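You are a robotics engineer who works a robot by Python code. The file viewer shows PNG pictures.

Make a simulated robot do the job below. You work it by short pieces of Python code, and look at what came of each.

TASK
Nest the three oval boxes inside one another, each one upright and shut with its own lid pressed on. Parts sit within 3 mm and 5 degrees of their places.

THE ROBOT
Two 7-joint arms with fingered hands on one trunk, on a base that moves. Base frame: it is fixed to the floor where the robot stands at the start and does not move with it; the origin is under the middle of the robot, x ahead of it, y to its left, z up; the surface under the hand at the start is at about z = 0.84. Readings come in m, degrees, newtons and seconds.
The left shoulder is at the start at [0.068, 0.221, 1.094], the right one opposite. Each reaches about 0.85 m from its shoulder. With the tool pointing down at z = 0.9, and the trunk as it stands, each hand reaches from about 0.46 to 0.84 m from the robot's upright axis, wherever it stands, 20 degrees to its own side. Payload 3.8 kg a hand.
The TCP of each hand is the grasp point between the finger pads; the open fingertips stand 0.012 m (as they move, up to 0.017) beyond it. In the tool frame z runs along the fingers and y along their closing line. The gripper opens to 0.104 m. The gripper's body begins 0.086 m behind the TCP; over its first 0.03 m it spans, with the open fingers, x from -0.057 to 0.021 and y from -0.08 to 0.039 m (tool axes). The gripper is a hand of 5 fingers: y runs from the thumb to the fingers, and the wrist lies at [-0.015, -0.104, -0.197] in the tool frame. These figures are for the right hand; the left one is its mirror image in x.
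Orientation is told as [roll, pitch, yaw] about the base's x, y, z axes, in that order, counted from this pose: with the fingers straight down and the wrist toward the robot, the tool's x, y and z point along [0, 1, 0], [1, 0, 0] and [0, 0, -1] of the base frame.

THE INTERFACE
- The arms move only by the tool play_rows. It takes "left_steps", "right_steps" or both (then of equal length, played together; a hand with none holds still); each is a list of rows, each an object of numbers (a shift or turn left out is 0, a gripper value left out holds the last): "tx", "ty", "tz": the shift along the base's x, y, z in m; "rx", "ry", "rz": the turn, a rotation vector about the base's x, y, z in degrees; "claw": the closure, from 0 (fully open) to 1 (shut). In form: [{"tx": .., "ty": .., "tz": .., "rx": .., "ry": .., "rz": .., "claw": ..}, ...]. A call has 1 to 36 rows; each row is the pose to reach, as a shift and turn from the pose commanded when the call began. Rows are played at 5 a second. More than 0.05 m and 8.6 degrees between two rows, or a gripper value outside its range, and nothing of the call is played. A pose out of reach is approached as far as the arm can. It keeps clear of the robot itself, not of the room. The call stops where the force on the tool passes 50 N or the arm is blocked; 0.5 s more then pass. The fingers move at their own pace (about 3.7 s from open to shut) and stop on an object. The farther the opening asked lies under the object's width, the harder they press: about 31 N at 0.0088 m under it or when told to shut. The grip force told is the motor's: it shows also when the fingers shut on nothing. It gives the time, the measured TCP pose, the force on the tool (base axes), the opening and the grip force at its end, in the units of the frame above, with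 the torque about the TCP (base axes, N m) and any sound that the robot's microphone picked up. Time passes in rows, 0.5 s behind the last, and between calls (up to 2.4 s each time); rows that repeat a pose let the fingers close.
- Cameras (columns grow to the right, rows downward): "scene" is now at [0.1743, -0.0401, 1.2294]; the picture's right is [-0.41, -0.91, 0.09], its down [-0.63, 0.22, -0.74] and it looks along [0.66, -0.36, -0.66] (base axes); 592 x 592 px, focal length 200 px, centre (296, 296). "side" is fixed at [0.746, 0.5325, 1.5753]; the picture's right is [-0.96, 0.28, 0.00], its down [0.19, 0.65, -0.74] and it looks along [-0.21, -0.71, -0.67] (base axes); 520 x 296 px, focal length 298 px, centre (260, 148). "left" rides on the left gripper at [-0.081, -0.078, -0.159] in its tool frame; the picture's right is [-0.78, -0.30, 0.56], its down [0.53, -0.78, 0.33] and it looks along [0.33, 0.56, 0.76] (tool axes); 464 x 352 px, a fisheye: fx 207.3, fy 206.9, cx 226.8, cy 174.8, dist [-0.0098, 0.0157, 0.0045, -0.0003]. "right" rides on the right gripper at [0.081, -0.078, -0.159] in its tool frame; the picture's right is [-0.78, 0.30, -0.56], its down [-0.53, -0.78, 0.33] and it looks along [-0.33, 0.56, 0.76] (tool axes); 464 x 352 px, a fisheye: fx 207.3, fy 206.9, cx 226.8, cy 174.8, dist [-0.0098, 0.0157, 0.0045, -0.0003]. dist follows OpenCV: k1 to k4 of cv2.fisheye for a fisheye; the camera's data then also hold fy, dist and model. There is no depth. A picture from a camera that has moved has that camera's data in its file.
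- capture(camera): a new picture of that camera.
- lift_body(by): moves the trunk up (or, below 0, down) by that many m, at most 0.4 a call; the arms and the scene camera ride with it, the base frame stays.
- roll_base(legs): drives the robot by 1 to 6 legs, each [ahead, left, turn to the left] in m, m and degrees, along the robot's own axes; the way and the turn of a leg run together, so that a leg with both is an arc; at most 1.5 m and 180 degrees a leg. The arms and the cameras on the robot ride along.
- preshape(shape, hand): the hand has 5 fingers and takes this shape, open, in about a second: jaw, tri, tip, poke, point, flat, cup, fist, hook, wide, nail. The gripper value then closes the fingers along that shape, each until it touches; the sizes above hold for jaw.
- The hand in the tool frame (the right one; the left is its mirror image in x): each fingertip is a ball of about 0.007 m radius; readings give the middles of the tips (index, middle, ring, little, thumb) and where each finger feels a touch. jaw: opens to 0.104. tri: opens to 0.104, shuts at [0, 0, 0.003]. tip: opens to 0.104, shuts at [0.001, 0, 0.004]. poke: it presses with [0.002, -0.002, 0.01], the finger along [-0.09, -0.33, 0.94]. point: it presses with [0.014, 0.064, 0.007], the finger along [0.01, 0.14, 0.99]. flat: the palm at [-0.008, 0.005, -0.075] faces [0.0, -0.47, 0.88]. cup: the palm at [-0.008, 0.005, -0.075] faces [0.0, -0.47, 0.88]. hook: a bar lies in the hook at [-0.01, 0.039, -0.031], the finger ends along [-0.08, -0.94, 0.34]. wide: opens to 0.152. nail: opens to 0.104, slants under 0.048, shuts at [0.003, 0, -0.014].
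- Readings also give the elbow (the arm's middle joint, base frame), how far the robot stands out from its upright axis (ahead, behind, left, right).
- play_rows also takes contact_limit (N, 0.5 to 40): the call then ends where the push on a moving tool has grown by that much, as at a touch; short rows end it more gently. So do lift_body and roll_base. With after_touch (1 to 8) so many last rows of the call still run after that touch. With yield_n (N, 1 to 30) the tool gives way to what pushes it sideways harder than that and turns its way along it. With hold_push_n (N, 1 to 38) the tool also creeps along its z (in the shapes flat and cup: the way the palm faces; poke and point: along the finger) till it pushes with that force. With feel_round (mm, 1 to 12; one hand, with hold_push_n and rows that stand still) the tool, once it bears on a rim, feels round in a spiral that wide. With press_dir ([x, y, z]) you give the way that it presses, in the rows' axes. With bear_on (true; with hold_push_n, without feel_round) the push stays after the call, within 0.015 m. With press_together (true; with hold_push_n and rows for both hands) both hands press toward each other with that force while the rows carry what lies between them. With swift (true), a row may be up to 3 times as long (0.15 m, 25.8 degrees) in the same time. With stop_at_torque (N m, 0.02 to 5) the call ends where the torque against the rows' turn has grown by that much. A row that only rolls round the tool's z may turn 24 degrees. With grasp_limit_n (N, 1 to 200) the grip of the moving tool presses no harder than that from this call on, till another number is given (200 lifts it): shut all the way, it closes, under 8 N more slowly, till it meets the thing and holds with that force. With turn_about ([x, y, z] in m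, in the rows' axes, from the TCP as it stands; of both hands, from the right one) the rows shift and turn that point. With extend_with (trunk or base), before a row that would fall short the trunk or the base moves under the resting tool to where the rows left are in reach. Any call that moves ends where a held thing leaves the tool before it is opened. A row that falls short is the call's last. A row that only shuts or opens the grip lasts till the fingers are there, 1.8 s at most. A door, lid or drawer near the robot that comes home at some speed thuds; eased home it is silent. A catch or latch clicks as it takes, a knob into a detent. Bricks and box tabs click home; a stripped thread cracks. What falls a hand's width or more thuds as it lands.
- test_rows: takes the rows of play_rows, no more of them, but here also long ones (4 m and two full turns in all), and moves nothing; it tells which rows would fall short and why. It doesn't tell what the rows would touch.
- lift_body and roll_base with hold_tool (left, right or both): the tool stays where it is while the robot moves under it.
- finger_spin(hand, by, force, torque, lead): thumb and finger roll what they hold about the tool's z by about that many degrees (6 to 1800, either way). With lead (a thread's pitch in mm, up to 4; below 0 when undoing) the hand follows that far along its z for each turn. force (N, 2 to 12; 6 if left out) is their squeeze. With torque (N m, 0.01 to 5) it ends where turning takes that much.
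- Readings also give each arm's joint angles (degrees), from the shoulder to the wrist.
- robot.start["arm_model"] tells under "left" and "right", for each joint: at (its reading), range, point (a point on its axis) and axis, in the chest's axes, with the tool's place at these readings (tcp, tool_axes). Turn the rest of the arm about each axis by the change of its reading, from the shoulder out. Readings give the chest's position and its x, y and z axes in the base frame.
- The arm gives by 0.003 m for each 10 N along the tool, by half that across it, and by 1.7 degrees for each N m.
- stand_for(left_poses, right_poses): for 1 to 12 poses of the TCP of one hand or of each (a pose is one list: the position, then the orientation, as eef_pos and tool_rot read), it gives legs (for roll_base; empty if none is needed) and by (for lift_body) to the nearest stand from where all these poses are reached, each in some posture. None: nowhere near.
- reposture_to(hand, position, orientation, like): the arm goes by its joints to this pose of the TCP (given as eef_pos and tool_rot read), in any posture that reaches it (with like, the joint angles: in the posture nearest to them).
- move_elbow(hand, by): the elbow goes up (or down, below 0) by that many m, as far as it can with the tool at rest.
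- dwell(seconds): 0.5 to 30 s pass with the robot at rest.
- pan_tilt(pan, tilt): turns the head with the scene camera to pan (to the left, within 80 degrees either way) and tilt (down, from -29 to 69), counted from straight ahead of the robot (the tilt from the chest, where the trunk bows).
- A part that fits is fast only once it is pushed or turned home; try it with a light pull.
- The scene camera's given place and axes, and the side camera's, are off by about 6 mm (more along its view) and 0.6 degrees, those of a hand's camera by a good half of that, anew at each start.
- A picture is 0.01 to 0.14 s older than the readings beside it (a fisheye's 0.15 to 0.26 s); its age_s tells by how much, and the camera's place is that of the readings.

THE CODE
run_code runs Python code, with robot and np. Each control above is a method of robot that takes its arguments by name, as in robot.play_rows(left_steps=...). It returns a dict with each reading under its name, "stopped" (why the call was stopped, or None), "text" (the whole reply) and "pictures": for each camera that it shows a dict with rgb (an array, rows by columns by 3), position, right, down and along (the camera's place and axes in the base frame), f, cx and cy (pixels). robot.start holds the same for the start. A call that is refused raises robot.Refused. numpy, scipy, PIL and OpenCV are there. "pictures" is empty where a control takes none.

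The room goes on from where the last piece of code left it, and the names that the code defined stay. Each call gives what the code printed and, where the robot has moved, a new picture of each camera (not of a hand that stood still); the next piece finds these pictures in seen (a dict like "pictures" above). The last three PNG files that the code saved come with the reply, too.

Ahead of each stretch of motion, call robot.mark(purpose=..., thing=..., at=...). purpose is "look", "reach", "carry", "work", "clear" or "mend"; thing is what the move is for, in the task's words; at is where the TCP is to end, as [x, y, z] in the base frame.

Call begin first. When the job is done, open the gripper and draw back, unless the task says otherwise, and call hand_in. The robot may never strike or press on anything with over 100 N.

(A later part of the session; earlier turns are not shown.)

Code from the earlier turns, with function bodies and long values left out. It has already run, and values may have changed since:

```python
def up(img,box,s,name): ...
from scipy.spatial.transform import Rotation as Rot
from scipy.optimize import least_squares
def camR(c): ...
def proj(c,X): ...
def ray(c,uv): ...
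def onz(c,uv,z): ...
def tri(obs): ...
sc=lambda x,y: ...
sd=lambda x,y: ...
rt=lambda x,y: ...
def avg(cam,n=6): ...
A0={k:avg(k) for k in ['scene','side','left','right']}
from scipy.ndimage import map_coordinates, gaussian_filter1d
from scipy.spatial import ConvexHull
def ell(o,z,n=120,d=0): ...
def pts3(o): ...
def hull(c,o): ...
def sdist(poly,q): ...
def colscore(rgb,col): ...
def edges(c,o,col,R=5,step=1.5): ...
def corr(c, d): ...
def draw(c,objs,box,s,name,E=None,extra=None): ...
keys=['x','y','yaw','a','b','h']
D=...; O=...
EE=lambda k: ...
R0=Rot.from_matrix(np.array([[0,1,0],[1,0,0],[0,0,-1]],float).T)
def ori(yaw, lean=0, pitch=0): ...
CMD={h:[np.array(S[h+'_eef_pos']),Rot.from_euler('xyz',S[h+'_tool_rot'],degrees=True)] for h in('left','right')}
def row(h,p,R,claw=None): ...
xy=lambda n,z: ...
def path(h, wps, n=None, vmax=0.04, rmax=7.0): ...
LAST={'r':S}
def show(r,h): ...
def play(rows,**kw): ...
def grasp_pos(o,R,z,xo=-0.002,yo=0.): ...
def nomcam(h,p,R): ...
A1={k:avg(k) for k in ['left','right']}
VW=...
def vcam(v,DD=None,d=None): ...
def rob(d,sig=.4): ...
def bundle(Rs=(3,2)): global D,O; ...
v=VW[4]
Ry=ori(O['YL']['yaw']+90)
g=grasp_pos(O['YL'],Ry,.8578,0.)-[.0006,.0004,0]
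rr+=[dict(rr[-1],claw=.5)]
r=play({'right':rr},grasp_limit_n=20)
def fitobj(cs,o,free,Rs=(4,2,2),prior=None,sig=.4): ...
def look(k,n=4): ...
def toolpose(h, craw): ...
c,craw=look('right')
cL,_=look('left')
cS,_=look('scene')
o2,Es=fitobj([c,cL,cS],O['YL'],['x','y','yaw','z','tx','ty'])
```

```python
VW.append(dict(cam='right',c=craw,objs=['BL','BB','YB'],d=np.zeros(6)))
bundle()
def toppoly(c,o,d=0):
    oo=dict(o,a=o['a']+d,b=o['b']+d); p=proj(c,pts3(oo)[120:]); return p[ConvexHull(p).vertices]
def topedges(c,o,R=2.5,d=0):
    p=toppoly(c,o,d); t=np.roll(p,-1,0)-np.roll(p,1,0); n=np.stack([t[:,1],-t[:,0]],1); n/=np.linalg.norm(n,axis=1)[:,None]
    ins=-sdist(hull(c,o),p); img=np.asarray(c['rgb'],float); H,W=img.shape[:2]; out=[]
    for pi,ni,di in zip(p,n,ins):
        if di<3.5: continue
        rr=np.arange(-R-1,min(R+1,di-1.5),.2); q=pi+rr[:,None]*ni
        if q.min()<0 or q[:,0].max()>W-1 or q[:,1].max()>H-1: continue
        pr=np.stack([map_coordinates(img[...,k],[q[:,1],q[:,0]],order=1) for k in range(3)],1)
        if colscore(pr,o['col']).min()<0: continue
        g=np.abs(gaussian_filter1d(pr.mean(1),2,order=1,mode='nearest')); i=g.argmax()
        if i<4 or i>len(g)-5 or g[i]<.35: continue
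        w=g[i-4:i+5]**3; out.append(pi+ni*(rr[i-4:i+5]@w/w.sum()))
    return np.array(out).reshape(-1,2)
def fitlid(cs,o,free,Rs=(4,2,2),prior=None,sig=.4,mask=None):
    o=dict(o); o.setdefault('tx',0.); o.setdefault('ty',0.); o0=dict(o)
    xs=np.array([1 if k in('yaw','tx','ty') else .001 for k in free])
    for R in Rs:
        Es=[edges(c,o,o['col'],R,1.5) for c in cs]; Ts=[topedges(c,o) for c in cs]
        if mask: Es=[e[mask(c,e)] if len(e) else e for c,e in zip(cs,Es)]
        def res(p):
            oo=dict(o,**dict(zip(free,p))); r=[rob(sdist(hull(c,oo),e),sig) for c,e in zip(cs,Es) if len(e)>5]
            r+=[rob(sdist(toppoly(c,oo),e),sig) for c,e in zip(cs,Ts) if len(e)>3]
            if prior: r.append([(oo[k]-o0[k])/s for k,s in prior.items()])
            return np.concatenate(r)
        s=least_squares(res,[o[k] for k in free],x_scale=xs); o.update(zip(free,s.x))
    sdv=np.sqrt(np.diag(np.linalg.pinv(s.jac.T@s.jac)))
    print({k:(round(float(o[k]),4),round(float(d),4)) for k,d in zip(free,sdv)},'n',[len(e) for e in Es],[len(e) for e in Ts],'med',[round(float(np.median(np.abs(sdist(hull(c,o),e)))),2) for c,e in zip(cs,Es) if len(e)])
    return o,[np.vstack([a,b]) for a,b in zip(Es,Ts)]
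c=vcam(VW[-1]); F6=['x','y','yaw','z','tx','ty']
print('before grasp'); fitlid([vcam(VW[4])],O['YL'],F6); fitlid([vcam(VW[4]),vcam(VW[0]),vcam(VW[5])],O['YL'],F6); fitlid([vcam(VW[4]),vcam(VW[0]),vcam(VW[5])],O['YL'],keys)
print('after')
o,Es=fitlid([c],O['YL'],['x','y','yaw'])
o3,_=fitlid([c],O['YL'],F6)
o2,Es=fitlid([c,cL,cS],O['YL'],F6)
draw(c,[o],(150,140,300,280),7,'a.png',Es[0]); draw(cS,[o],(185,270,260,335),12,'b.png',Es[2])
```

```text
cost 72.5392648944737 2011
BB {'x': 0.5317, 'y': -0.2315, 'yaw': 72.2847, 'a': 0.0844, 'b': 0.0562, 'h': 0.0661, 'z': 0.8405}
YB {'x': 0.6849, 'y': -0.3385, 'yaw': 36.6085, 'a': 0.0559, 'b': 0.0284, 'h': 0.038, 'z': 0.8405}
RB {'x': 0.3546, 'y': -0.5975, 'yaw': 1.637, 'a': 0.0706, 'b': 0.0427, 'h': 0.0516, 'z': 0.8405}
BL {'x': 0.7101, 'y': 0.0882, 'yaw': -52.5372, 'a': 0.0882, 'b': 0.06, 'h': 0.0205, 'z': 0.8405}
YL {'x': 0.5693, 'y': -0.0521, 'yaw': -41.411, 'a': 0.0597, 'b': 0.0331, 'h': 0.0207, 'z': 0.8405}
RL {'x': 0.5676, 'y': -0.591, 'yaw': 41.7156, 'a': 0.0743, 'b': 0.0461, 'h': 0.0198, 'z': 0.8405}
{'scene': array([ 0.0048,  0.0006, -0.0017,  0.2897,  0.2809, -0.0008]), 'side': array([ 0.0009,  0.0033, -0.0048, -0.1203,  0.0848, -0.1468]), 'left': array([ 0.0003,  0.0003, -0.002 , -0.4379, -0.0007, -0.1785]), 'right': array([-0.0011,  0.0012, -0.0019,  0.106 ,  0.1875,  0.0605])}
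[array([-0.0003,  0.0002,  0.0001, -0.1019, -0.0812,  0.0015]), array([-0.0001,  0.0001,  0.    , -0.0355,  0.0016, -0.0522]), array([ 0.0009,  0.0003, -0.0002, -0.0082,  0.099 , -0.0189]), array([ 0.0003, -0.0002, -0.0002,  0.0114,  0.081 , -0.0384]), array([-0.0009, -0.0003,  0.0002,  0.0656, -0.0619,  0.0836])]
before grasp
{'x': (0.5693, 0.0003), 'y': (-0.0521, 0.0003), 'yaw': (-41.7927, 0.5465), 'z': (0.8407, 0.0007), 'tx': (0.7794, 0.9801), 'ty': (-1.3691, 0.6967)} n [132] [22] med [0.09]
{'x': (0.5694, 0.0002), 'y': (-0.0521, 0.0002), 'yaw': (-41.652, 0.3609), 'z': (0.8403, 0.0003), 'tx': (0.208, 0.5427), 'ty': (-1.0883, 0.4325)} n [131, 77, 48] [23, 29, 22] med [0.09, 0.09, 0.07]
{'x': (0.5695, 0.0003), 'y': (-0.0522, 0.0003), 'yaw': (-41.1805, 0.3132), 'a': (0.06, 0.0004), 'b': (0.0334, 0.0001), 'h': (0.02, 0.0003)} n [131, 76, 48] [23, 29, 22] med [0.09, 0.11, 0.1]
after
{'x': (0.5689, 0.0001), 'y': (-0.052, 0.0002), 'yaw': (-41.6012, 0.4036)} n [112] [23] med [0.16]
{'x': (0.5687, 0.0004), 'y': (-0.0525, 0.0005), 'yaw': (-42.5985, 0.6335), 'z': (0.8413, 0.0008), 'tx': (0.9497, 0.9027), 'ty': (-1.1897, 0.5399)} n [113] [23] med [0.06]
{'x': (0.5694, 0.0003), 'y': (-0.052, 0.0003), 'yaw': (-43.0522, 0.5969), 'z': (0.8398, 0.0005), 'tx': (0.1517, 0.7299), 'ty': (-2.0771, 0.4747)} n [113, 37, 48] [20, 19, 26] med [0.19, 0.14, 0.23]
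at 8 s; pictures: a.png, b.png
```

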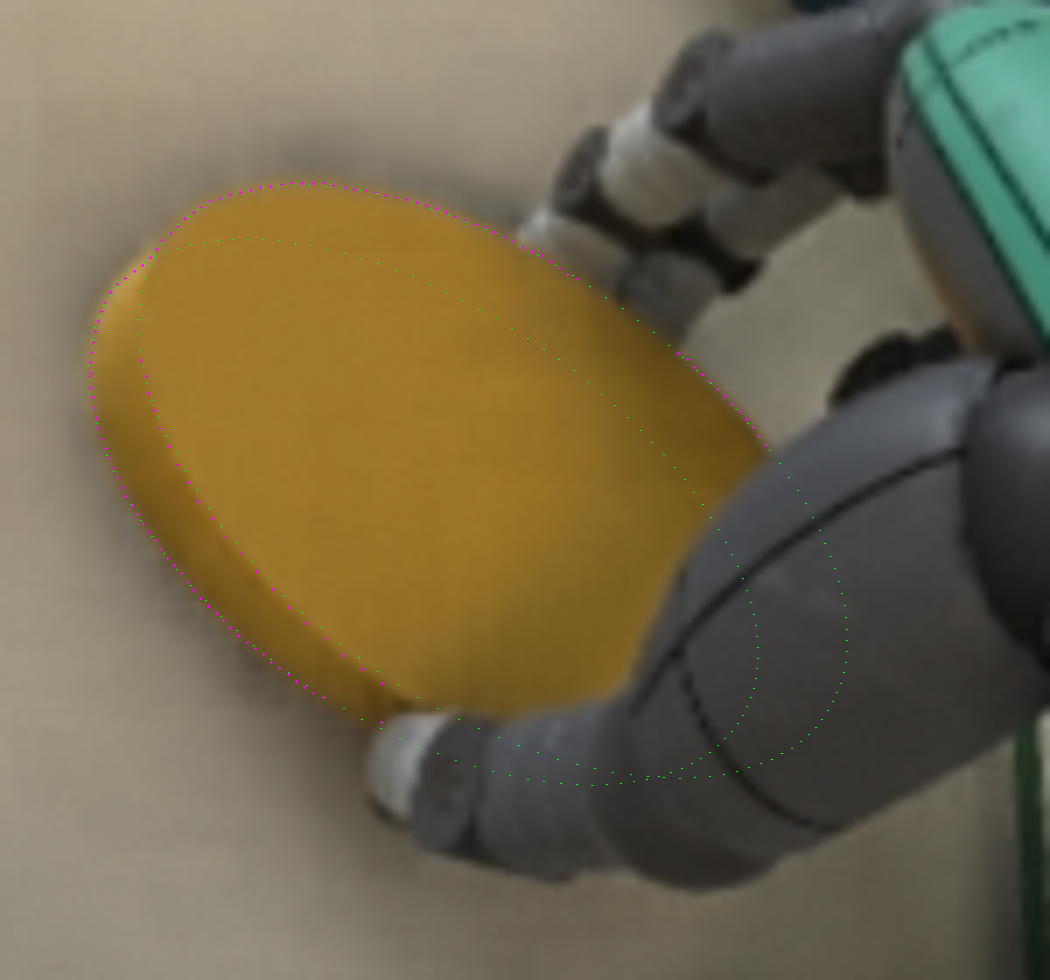

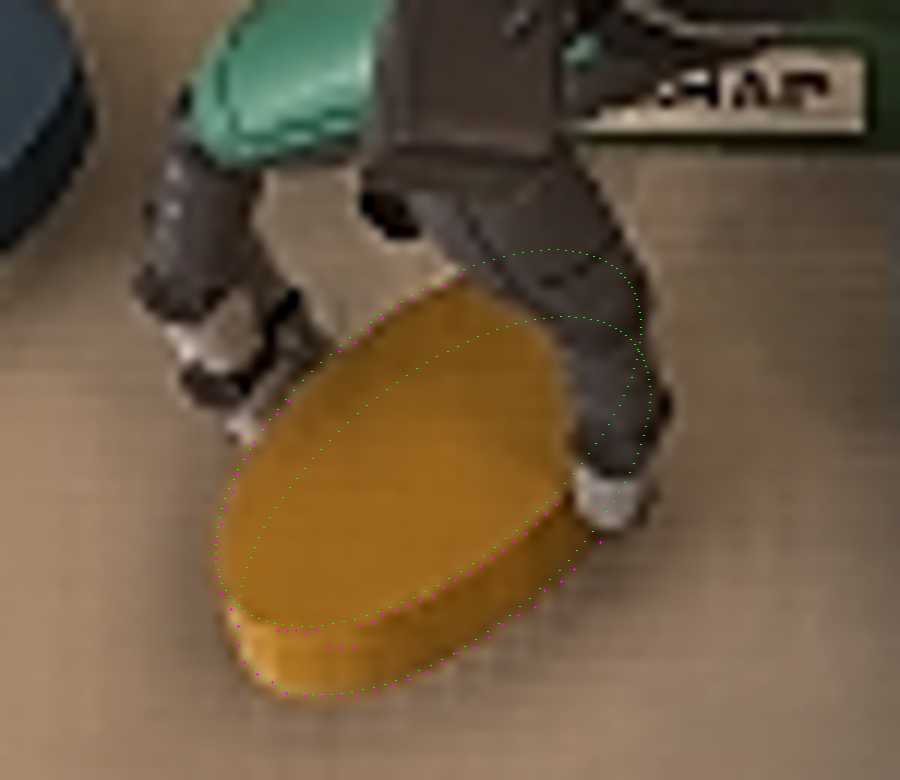

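```python
def hold_rel(h,o): 
    R=CMD[h][1]; return dict(p=R.inv().apply(np.array([o['x'],o['y'],o['z']])-CMD[h][0]),R=R.inv()*Rot.from_rotvec(np.radians([o.get('tx',0),o.get('ty',0),0]))*Rot.from_euler('z',o['yaw'],degrees=True))
def tool_for(rel,p,yaw):
    R=Rot.from_euler('z',yaw,degrees=True)*rel['R'].inv(); return np.array(p)-R.apply(rel['p']),R
def held(h,rel,o):
    R=CMD[h][1]; p=CMD[h][0]+R.apply(rel['p']); Ro=R*rel['R']; n=Ro.apply([0,0,1]); ax=Ro.apply([1,0,0])
    return dict(o,x=p[0],y=p[1],z=p[2],yaw=np.degrees(np.arctan2(ax[1],ax[0])),tx=np.degrees(-n[1]),ty=np.degrees(n[0]))
def carry_cam(o,c0,c1):
    # where a held thing is now, if it has not moved in the hand camera
    M=camR(c1).T@camR(c0); p=np.array(c1['position'])+M@(np.array([o['x'],o['y'],o['z']])-c0['position'])
    Ro=M@(Rot.from_rotvec(np.radians([o.get('tx',0),o.get('ty',0),0]))*Rot.from_euler('z',o['yaw'],degrees=True)).as_matrix(); n=Ro[:,2]; ax=Ro[:,0]
    return dict(o,x=p[0],y=p[1],z=p[2],yaw=np.degrees(np.arctan2(ax[1],ax[0])),tx=np.degrees(-n[1]),ty=np.degrees(n[0]))
oYL=dict(o,yaw=-41.9); cYL=c; rel=hold_rel('right',oYL)
B=O['YB']; p,R=tool_for(rel,[B['x'],B['y'],B['z']+B['h']+.014],B['yaw'])
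robot.mark(purpose='carry',thing='lid of the small yellow box',at=[float(p[0]),float(p[1]),float(p[2]-.03)])
p0,Rr=CMD['right']
rr=path('right',[(p0+[0,0,.05],Rr),([.60,-.13,.975],ori(22)),(p+[-.006,.012,.05],ori(-49)),(p,R)])
t=robot.test_rows(right_steps=rr)['text']; print(len(rr),t)
if t.startswith('every row'): r=play({'right':rr})
```

```text
36 right hand would fall short: row 32, 33, 34, 35, 36 (row 32: joint 1, 2 at its end (1 is at the shoulder); short by 0.004 m and 16.0 degrees; no clear posture reaches the last pose from here; it does with the base 0.2 m ahead and 0.0 to the left; with extend_with the robot looks for a place from which the rows are in reach)
right fingertips at the last pose, as now bent (base frame): [[0.657, -0.316, 0.906], [0.671, -0.305, 0.906], [0.71, -0.33, 0.971], [0.719, -0.323, 0.976], [0.709, -0.37, 0.907]]
at 8 s; pictures: scene, side
```

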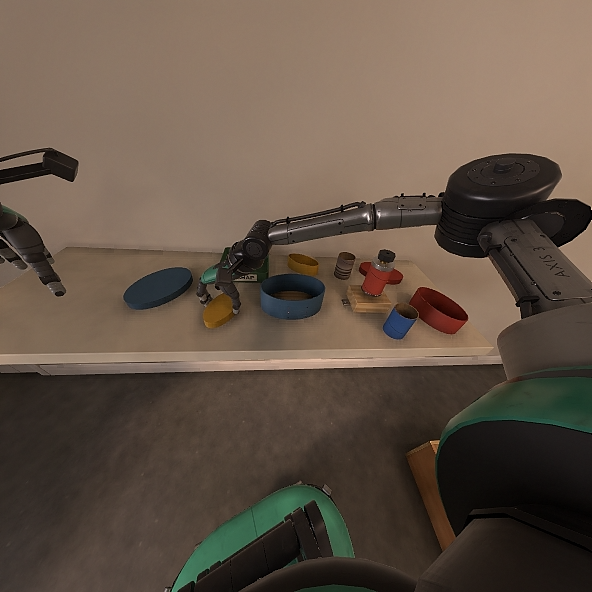

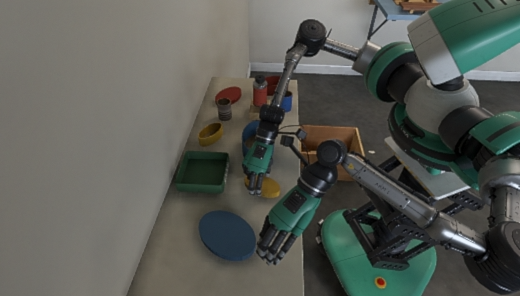

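```python
def tool_for(rel,p,yaw,near=None):
    cands=[Rot.from_euler('z',yaw+k,degrees=True)*rel['R'].inv() for k in(0,180)]
    R=min(cands,key=lambda R:(R*ori(near).inv()).magnitude())
    return np.array(p)-R.apply(rel['p']),R
p,R=tool_for(rel,[B['x'],B['y'],B['z']+B['h']+.014],B['yaw'],-53); print(p,R.as_euler('xyz',degrees=True))
robot.mark(purpose='carry',thing='lid of the small yellow box',at=[float(p[0]),float(p[1]),float(p[2]-.03)])
rr=path('right',[(p0+[0,0,.05],Rr),([.60,-.13,.975],ori(22)),(p+[-.006,.012,.05],ori(-49)),(p,R)])
t=robot.test_rows(right_steps=rr)['text']; print(len(rr),t)
if t.startswith('every row'): r=play({'right':rr})
```

```text
[ 0.6845 -0.3378  0.9098] [  0.       0.     -52.9422]
23 every row is in reach
right fingertips at the last pose, as now bent (base frame): [[0.714, -0.361, 0.906], [0.699, -0.372, 0.906], [0.661, -0.347, 0.971], [0.652, -0.354, 0.976], [0.661, -0.307, 0.907]]
t 12.6 stopped None
  right_eef_pos [0.6854, -0.3395, 0.9099]
  right_tool_rot [0.0, -0.2, -52.8]
  right_ft_force [0.1, -0.4, -0.7]
  right_wrist_torque [0.0, -0.02, 0.0]
  right_grip_width 0.0582
  right_grasp_force 19.6
  right_shape tri
  right_fingertips [[0.009, 0.0356, 0.0035], [-0.0089, 0.0362, 0.0032], [-0.0261, -0.0036, -0.0662], [-0.0368, -0.0063, -0.0706], [0.0001, -0.0389, 0.0032]]
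  right_touch [[0.0077, 0.0321, 0.0039], [-0.0086, 0.0318, 0.0045], None, None, [0.0012, -0.0331, 0.0037]]
  right_joint angles [-53.3, 145.6, 48.5, 69.5, 80.6, -68.9, 89.0]
  right_elbow [0.3051, -0.3661, 1.1835]
  right joints allow a turn about the tool's z of [10.0, -110.0]
  cmd [ 0.6845 -0.3378  0.9098] [  0.       0.     -52.9422] chest [0.0288, 0.0, 1.101]
TEXT: ["right joints allow a turn about the tool's z of: [10.0, -110.0]"]
at 13 s; pictures: scene, right, side
```

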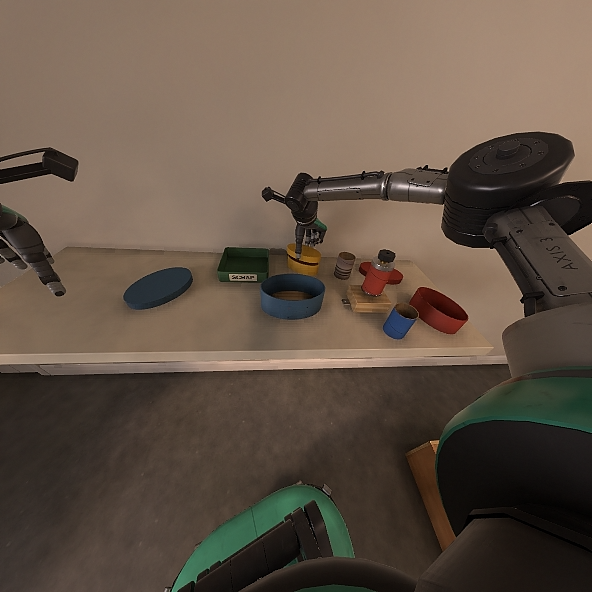

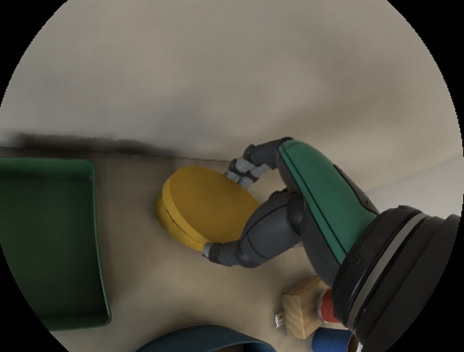

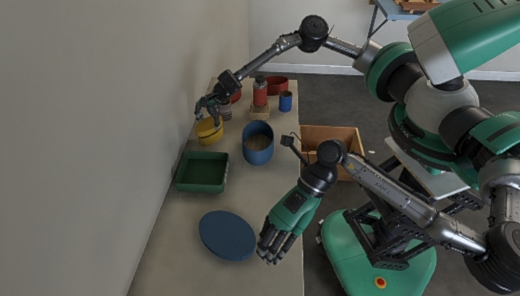

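```python
c,craw=look('right'); cS,_=look('scene',6); cD,_=look('side',6)
print(craw['position'],nomcam('right',*CMD['right']),nomcam('right',r['right_eef_pos'],Rot.from_euler('xyz',r['right_tool_rot'],degrees=True)))
print(cS['position'],vcam(VW[0])['position'],cS['along'],vcam(VW[0])['along'])
oh=carry_cam(oYL,cYL,c); print(oh); oc=held('right',rel,oYL); print(oc)
draw(c,[oh,O['YB'],O['BB']],(130,150,290,352),6,'a.png'); draw(cS,[oc,O['YB']],(275,230,335,285),16,'b.png'); draw(cD,[oc,O['YB']],(185,105,235,155),16,'c.png')
```

```text
[ 0.7023 -0.2264  1.0688] [ 0.7021 -0.2268  1.0688] [ 0.7024 -0.228   1.0686]
[ 0.1709 -0.0435  1.2305] [ 0.1709 -0.0437  1.2305] [ 0.6564 -0.3649 -0.6603] [ 0.6564 -0.3648 -0.6603]
{'x': np.float64(0.6859443447819186), 'y': np.float64(-0.33851154984769566), 'yaw': np.float64(-143.45399150273147), 'a': np.float64(0.05972695947060018), 'b': np.float64(0.03310410789036055), 'h': np.float64(0.020664104129578906), 'z': np.float64(0.8924128094924404), 'col': 'yellow', 'tx': np.float64(-0.35293155506712903), 'ty': np.float64(0.08887334096252997)}
{'x': np.float64(0.6848512089599008), 'y': np.float64(-0.33850966007553845), 'yaw': np.float64(-143.39147147591177), 'a': np.float64(0.05972695947060018), 'b': np.float64(0.03310410789036055), 'h': np.float64(0.020664104129578906), 'z': np.float64(0.892479119791388), 'col': 'yellow', 'tx': np.float64(-0.0), 'ty': np.float64(0.0)}
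at 13 s; pictures: a.png, b.png, c.png
```

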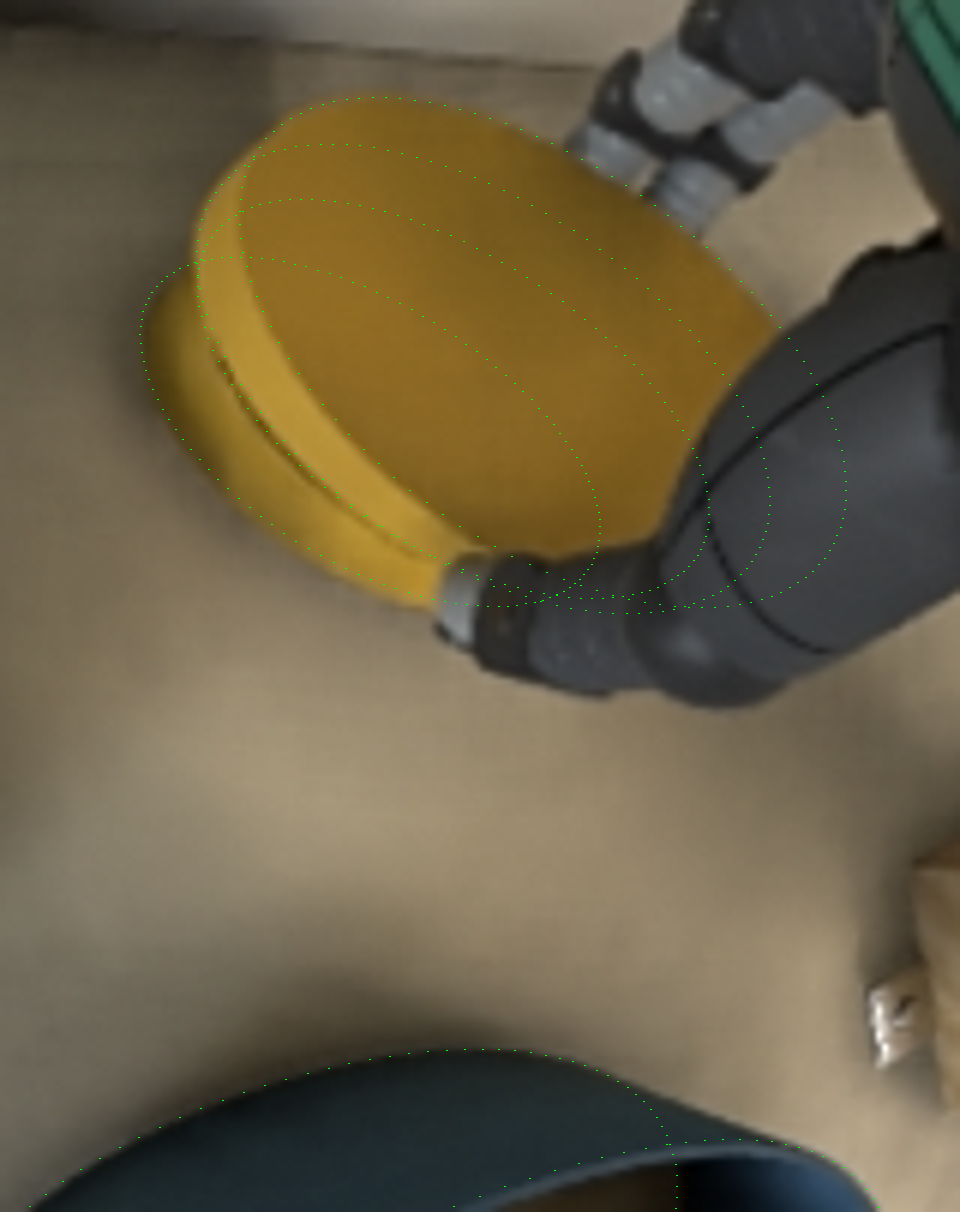

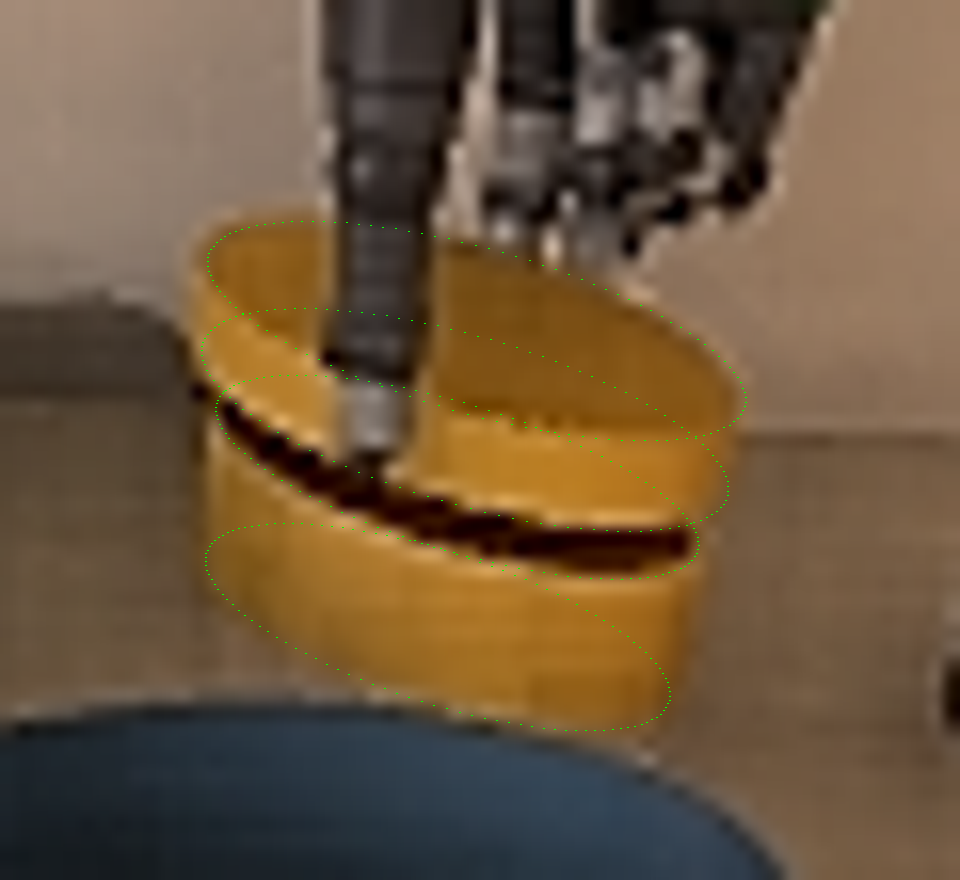

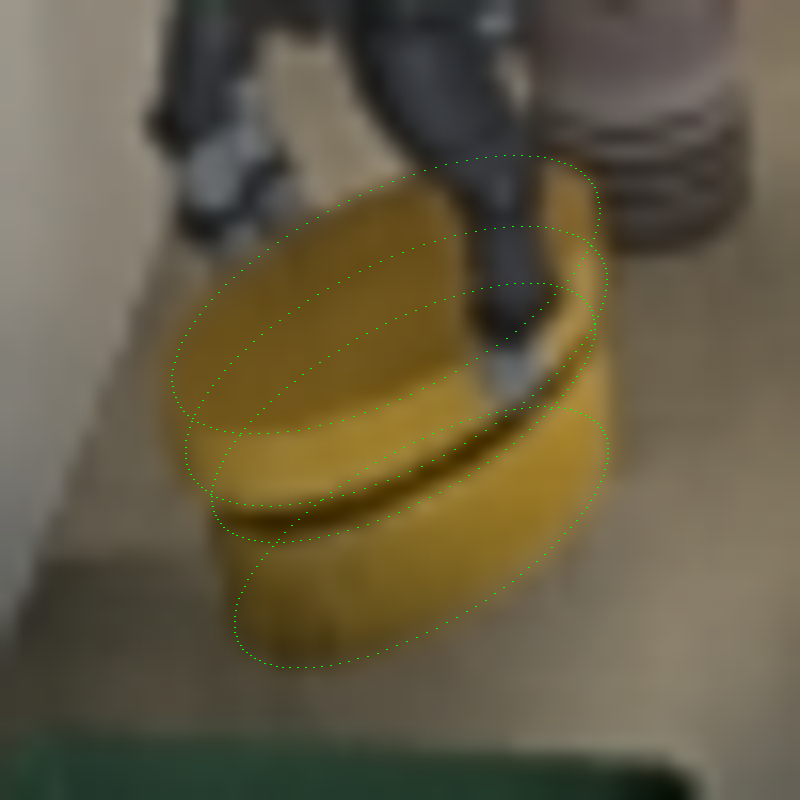

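```python
_edges=edges
def edges(c,o,col,R=5,step=1.5):
    e=_edges(c,o,col,R,step)
    for m in c.get('occ',[]):
        if len(e): e=e[sdist(m,e)>2]
    return e
def occ(c,*os): return dict(c,occ=[hull(c,o) for o in os])
cr=dict(craw,occ=[hull(c,oh)])
VW.append(dict(cam='right',c=cr,objs=['BB','YB'],d=np.zeros(6)))
bundle(); print({n:len(e) for n,e in VW[-1]['E'].items()})
c=dict(vcam(VW[-1]),occ=[]); cS,_=look('scene',6); cD,_=look('side',6)
cYL=vcam(VW[6]); oYL,_=fitlid([cYL],O['YL'],['x','y','yaw'])
oh=carry_cam(oYL,cYL,c); print({k:round(float(v),4) for k,v in oh.items() if k!='col'})
print('box from hand cam'); fitobj([occ(c,oh)],O['YB'],['x','y'])
print('lid')
B=O['YB']
fitlid([occ(c,B)],oh,['x','y','yaw'])
fitlid([occ(cS,B),occ(cD,B)],oh,['x','y','yaw','z'],Rs=(2,2))
ol,Es=fitlid([occ(c,B),occ(cS,B),occ(cD,B)],oh,F6,Rs=(2,2))
draw(c,[ol,O['YB']],(130,150,290,280),6,'a.png',Es[0]); draw(cS,[ol,O['YB']],(275,230,335,285),16,'b.png',Es[1]); draw(cD,[ol,O['YB']],(185,105,235,155),16,'c.png',Es[2])
```

```text
cost 74.7497634458001 2076
BB {'x': 0.5313, 'y': -0.231, 'yaw': 72.4076, 'a': 0.0844, 'b': 0.0563, 'h': 0.0658, 'z': 0.8407}
YB {'x': 0.6841, 'y': -0.3377, 'yaw': 36.471, 'a': 0.0558, 'b': 0.0287, 'h': 0.0376, 'z': 0.8407}
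RB {'x': 0.3542, 'y': -0.5966, 'yaw': 1.6566, 'a': 0.0705, 'b': 0.0427, 'h': 0.0515, 'z': 0.8407}
BL {'x': 0.7094, 'y': 0.0885, 'yaw': -52.5993, 'a': 0.0881, 'b': 0.06, 'h': 0.0205, 'z': 0.8407}
YL {'x': 0.5688, 'y': -0.0517, 'yaw': -41.4357, 'a': 0.0597, 'b': 0.0331, 'h': 0.0206, 'z': 0.8407}
RL {'x': 0.5669, 'y': -0.5901, 'yaw': 41.7593, 'a': 0.0743, 'b': 0.0461, 'h': 0.0197, 'z': 0.8407}
{'scene': array([ 0.0044,  0.0006, -0.0019,  0.2555,  0.2849, -0.0006]), 'side': array([ 0.001 ,  0.0034, -0.0042, -0.1233,  0.1162, -0.178 ]), 'left': array([ 0.    ,  0.0004, -0.002 , -0.4859,  0.0041, -0.143 ]), 'right': array([-0.0015,  0.0009, -0.002 ,  0.1071,  0.1671,  0.0815])}
[array([-0.0003,  0.0002,  0.0001, -0.1081, -0.079 ,  0.0037]), array([-0.0001,  0.0001,  0.0001, -0.0598, -0.0161, -0.0728]), array([ 0.0009,  0.0003, -0.0002, -0.0006,  0.0922, -0.0149]), array([ 0.0003, -0.0002, -0.0002,  0.0077,  0.0798, -0.0333]), array([-0.0009, -0.0003,  0.0002,  0.0733, -0.0614,  0.0851]), array([ 0.    , -0.0001, -0.0001,  0.0092,  0.0198,  0.0194])]
{'BB': 24, 'YB': 28}
{'x': (0.5684, 0.0001), 'y': (-0.0516, 0.0002), 'yaw': (-41.6485, 0.4)} n [112] [23] med [0.14]
{'x': 0.6865, 'y': -0.3381, 'yaw': -143.2218, 'a': 0.0597, 'b': 0.0331, 'h': 0.0206, 'z': 0.8928, 'tx': -0.3695, 'ty': 0.082}
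box from hand cam
{'x': (0.6838, 0.0008), 'y': (-0.3378, 0.0004)} n [37] med [0.1]
lid
{'x': (0.6865, 0.0002), 'y': (-0.3376, 0.0002), 'yaw': (-143.8714, 0.4066)} n [61] [24] med [0.13]
{'x': (0.6856, 0.0013), 'y': (-0.3371, 0.0012), 'yaw': (-145.181, 1.5222), 'z': (0.8933, 0.001)} n [27, 14] [23, 21] med [0.15, 0.13]
{'x': (0.6864, 0.0004), 'y': (-0.3373, 0.0004), 'yaw': (-144.0814, 0.9588), 'z': (0.8933, 0.0006), 'tx': (-0.5961, 0.6385), 'ty': (-0.5536, 0.6693)} n [61, 27, 14] [25, 23, 22] med [0.15, 0.21, 0.16]
at 13 s; pictures: a.png, b.png, c.png
```

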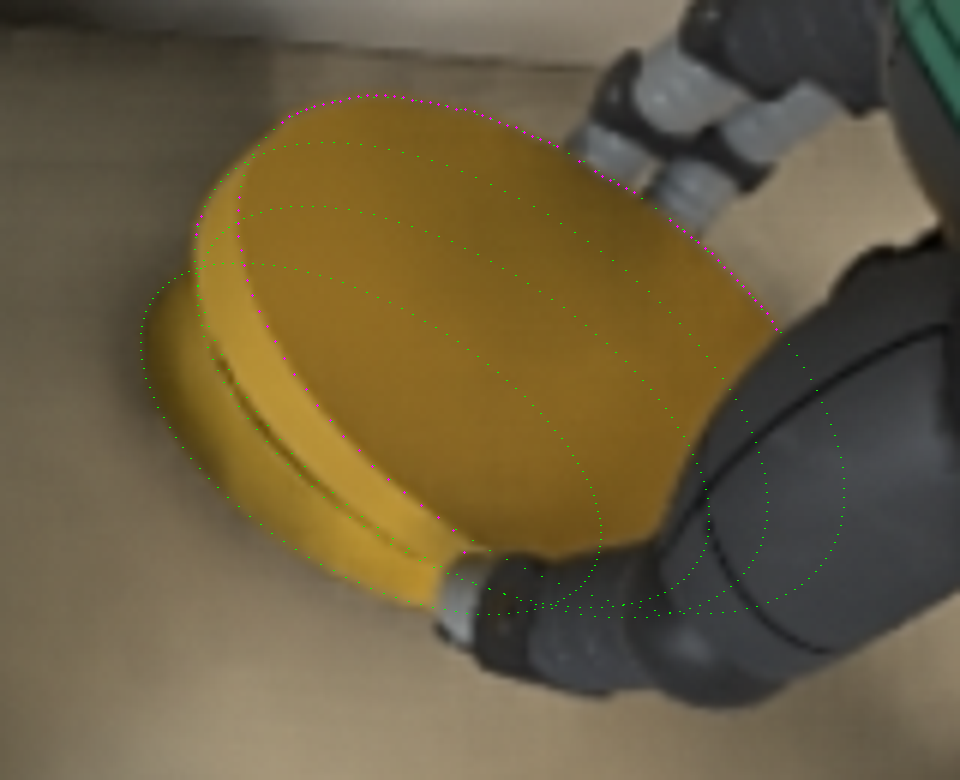

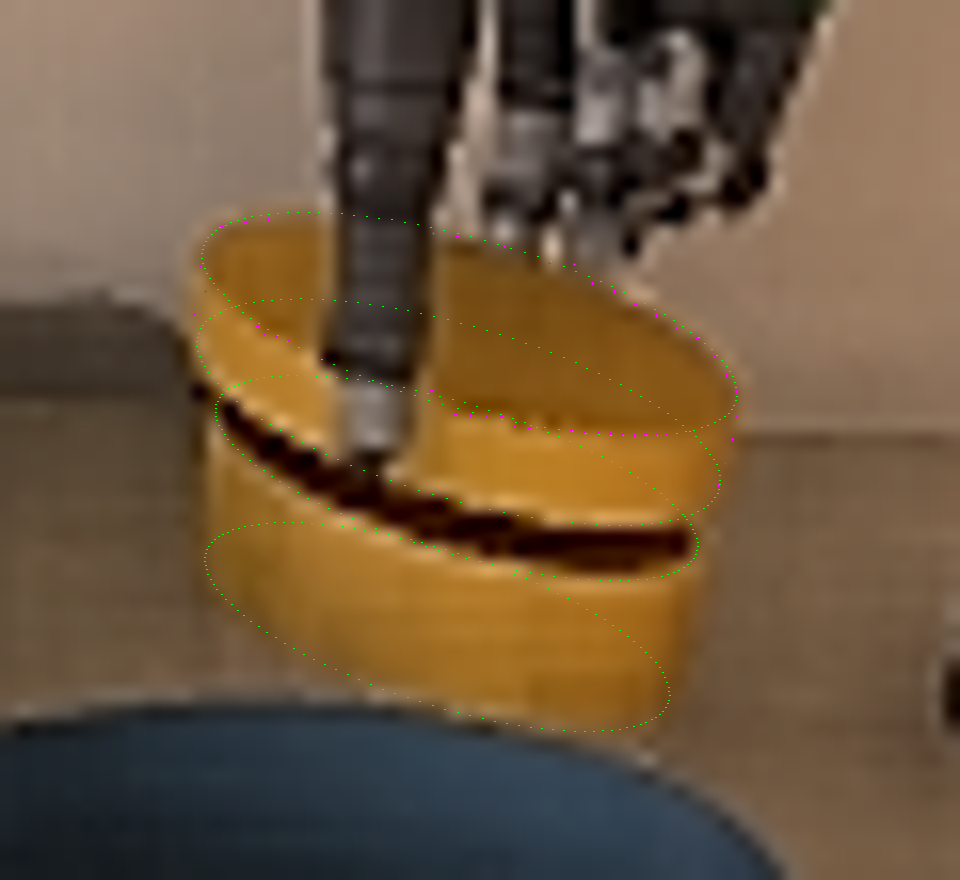

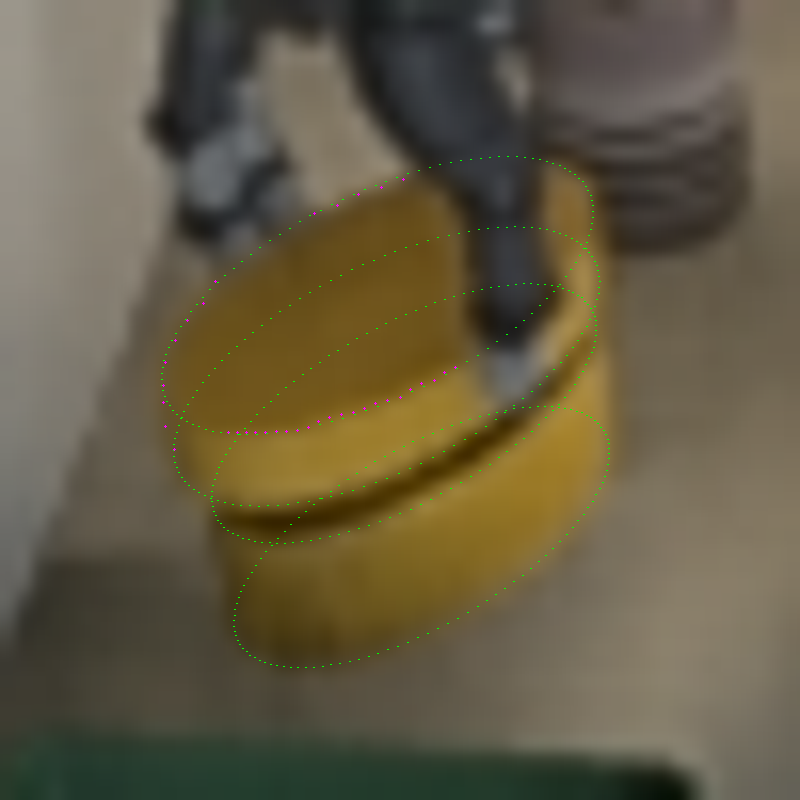

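```python
zY0=CMD['right'][0][2]
rows=[dict(tx=-.0021*min(1,i/2),ty=-.0002*min(1,i/2),rz=.3*min(1,i/2),rx=.3*min(1,i/2),tz=-z) for i,z in enumerate([0,.004,.008,.011,.0135,.0155,.0175,.0195,.022,.0245,.027,.029,.031,.033,.035]) if i]
r=play({'right':rows},contact_limit=5)
print('sunk',zY0-r['right_eef_pos'][2])
c,craw=look('right'); cS,_=look('scene'); cD,_=look('side')
draw(c,[O['YB']],(130,150,290,280),6,'a.png'); draw(cS,[O['YB']],(275,230,335,285),16,'b.png'); draw(cD,[O['YB']],(185,105,235,155),16,'c.png')
```

```text
t 15.9 stopped stopped in row 14 (right hand): the force on the tool changed by as much as was asked; the commanded pose now lies on the row's line, as far along as the tool got
  right_eef_pos [0.6829, -0.3394, 0.8815]
  right_tool_rot [0.0, 0.1, -52.9]
  right_ft_force [-0.7, -0.2, 1.4]
  right_wrist_torque [-0.03, -0.03, 0.0]
  right_grip_width 0.0577
  right_grasp_force 19.8
  right_shape tri
  right_fingertips [[0.009, 0.0356, 0.0035], [-0.0089, 0.0362, 0.0032], [-0.0261, -0.0036, -0.0662], [-0.0368, -0.0063, -0.0706], [0.0001, -0.0389, 0.0032]]
  right_touch [[0.008, 0.0311, 0.0045], [-0.0068, 0.0321, 0.0043], None, None, [0.0014, -0.0345, 0.0022]]
  right_joint angles [-55.8, 145.9, 47.5, 69.9, 79.6, -66.8, 91.2]
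  right_elbow [0.3083, -0.366, 1.1721]
  right joints allow a turn about the tool's z of [10.0, -110.0]
  stopped in row 14 (right hand) the force on the tool changed by as much as was asked; the commanded pose now lies on the row's line, as far along as the tool got
  cmd [ 0.6829 -0.3394  0.8815] [  0.    0.1 -52.9] chest [0.0287, 0.0001, 1.101]
TEXT: ["right joints allow a turn about the tool's z of: [10.0, -110.0]", "stopped in row 14 (right hand): the force on the tool changed by as much as was asked; the commanded pose now lies on the row's line, as far along as the tool got"]
sunk 0.028286151182974284
at 16 s; pictures: scene, right, side, a.png, b.png, c.png
```

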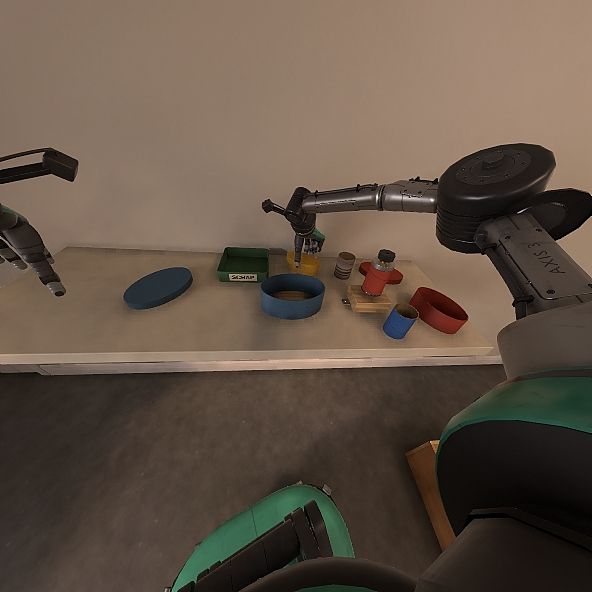

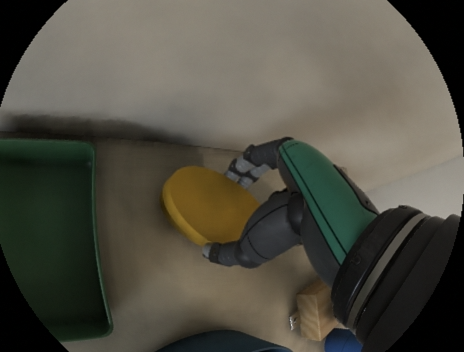

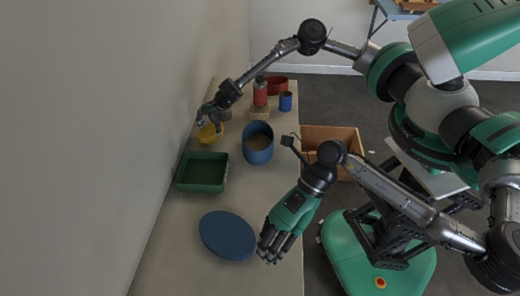

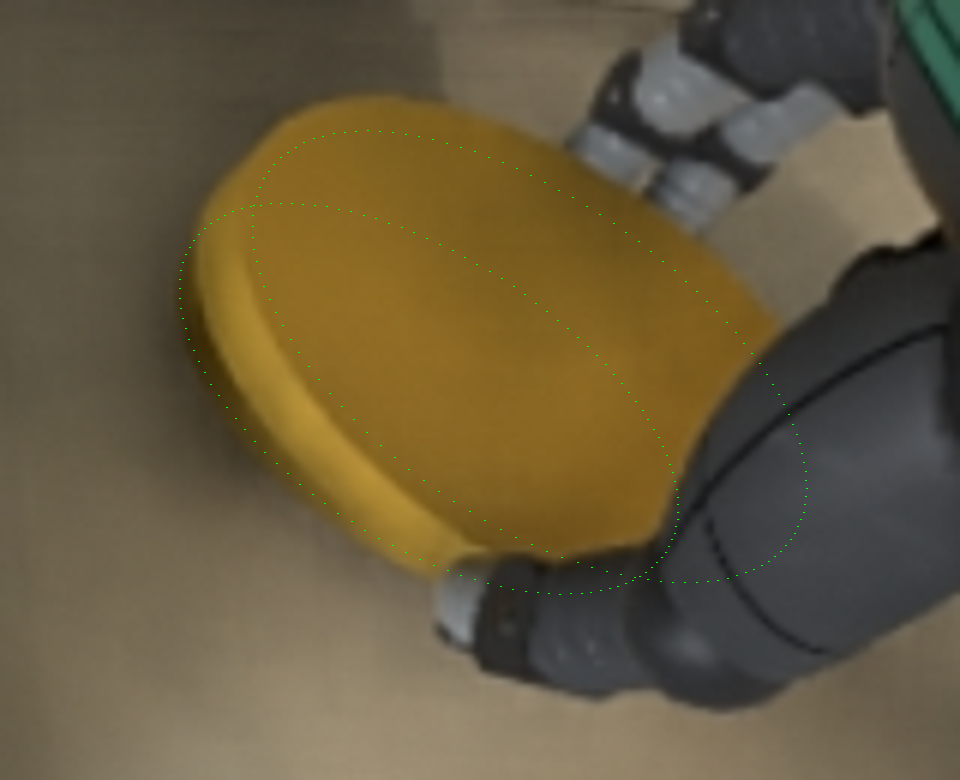

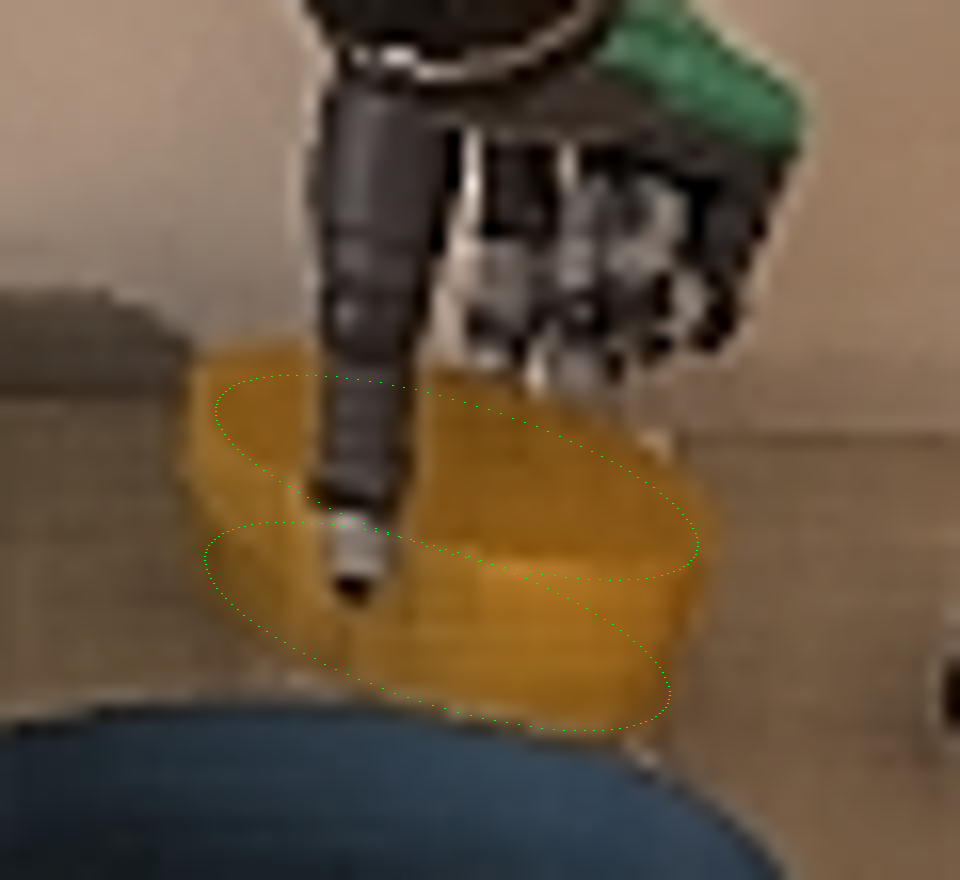

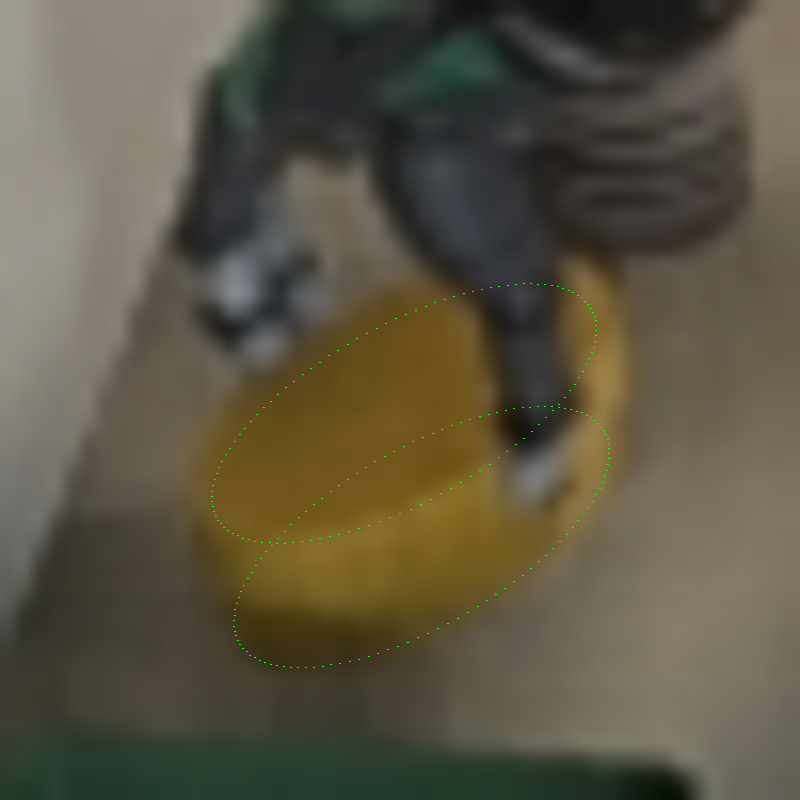

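```python
robot.mark(purpose='work',thing='lid of the small yellow box',at=[.683,-.339,.878])
r=play({'right':[dict(tz=-.0015*i) for i in range(1,9)]},contact_limit=18)
print('sunk',zY0-r['right_eef_pos'][2])
c,craw=look('right'); cS,_=look('scene'); cD,_=look('side')
oh=carry_cam(oYL,cYL,c); print({k:round(float(v),4) for k,v in oh.items() if k!='col'})
ol,Es=fitlid([occ(c,B),occ(cS,B),occ(cD,B)],oh,F6,Rs=(3,2,2))
draw(c,[oh,O['YB']],(130,150,290,280),6,'a.png',Es[0]); draw(cS,[oh,O['YB']],(275,230,335,285),16,'b.png')
```

```text
t 17.8 stopped None
  right_eef_pos [0.6818, -0.3374, 0.8772]
  right_tool_rot [0.3, -0.1, -52.9]
  right_ft_force [0.9, -1.0, 15.6]
  right_wrist_torque [0.0, -0.03, -0.03]
  right_grip_width 0.0574
  right_grasp_force 19.9
  right_shape tri
  right_fingertips [[0.0071, 0.0355, 0.0046], [-0.0089, 0.0362, 0.0032], [-0.0261, -0.0036, -0.0662], [-0.0368, -0.0063, -0.0706], [0.0001, -0.0389, 0.0032]]
  right_touch [[0.0073, 0.0321, 0.0044], [-0.0081, 0.0323, 0.0042], None, None, [-0.0002, -0.0354, 0.0036]]
  right_joint angles [-56.2, 145.9, 47.3, 69.8, 79.2, -66.2, 91.9]
  right_elbow [0.3118, -0.3678, 1.1703]
  right joints allow a turn about the tool's z of [10.0, -100.0]
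  heard snap
  cmd [ 0.6829 -0.3394  0.8695] [  0.    0.1 -52.9] chest [0.0277, 0.0006, 1.1025]
TEXT: ["right joints allow a turn about the tool's z of: [10.0, -100.0]", 'heard: snap']
sunk 0.032586151182974255
{'x': 0.6833, 'y': -0.338, 'yaw': -143.2563, 'a': 0.0597, 'b': 0.0331, 'h': 0.0206, 'z': 0.8605, 'tx': -0.0898, 'ty': -0.0343}
{'x': (0.6822, 0.0007), 'y': (-0.3363, 0.0006), 'yaw': (-143.9651, 1.6551), 'z': (0.8637, 0.0007), 'tx': (0.0679, 1.0984), 'ty': (-0.2951, 1.0298)} n [41, 1, 0] [24, 23, 20] med [0.08, 0.38]
at 18 s; pictures: scene, side, a.png, b.png
```

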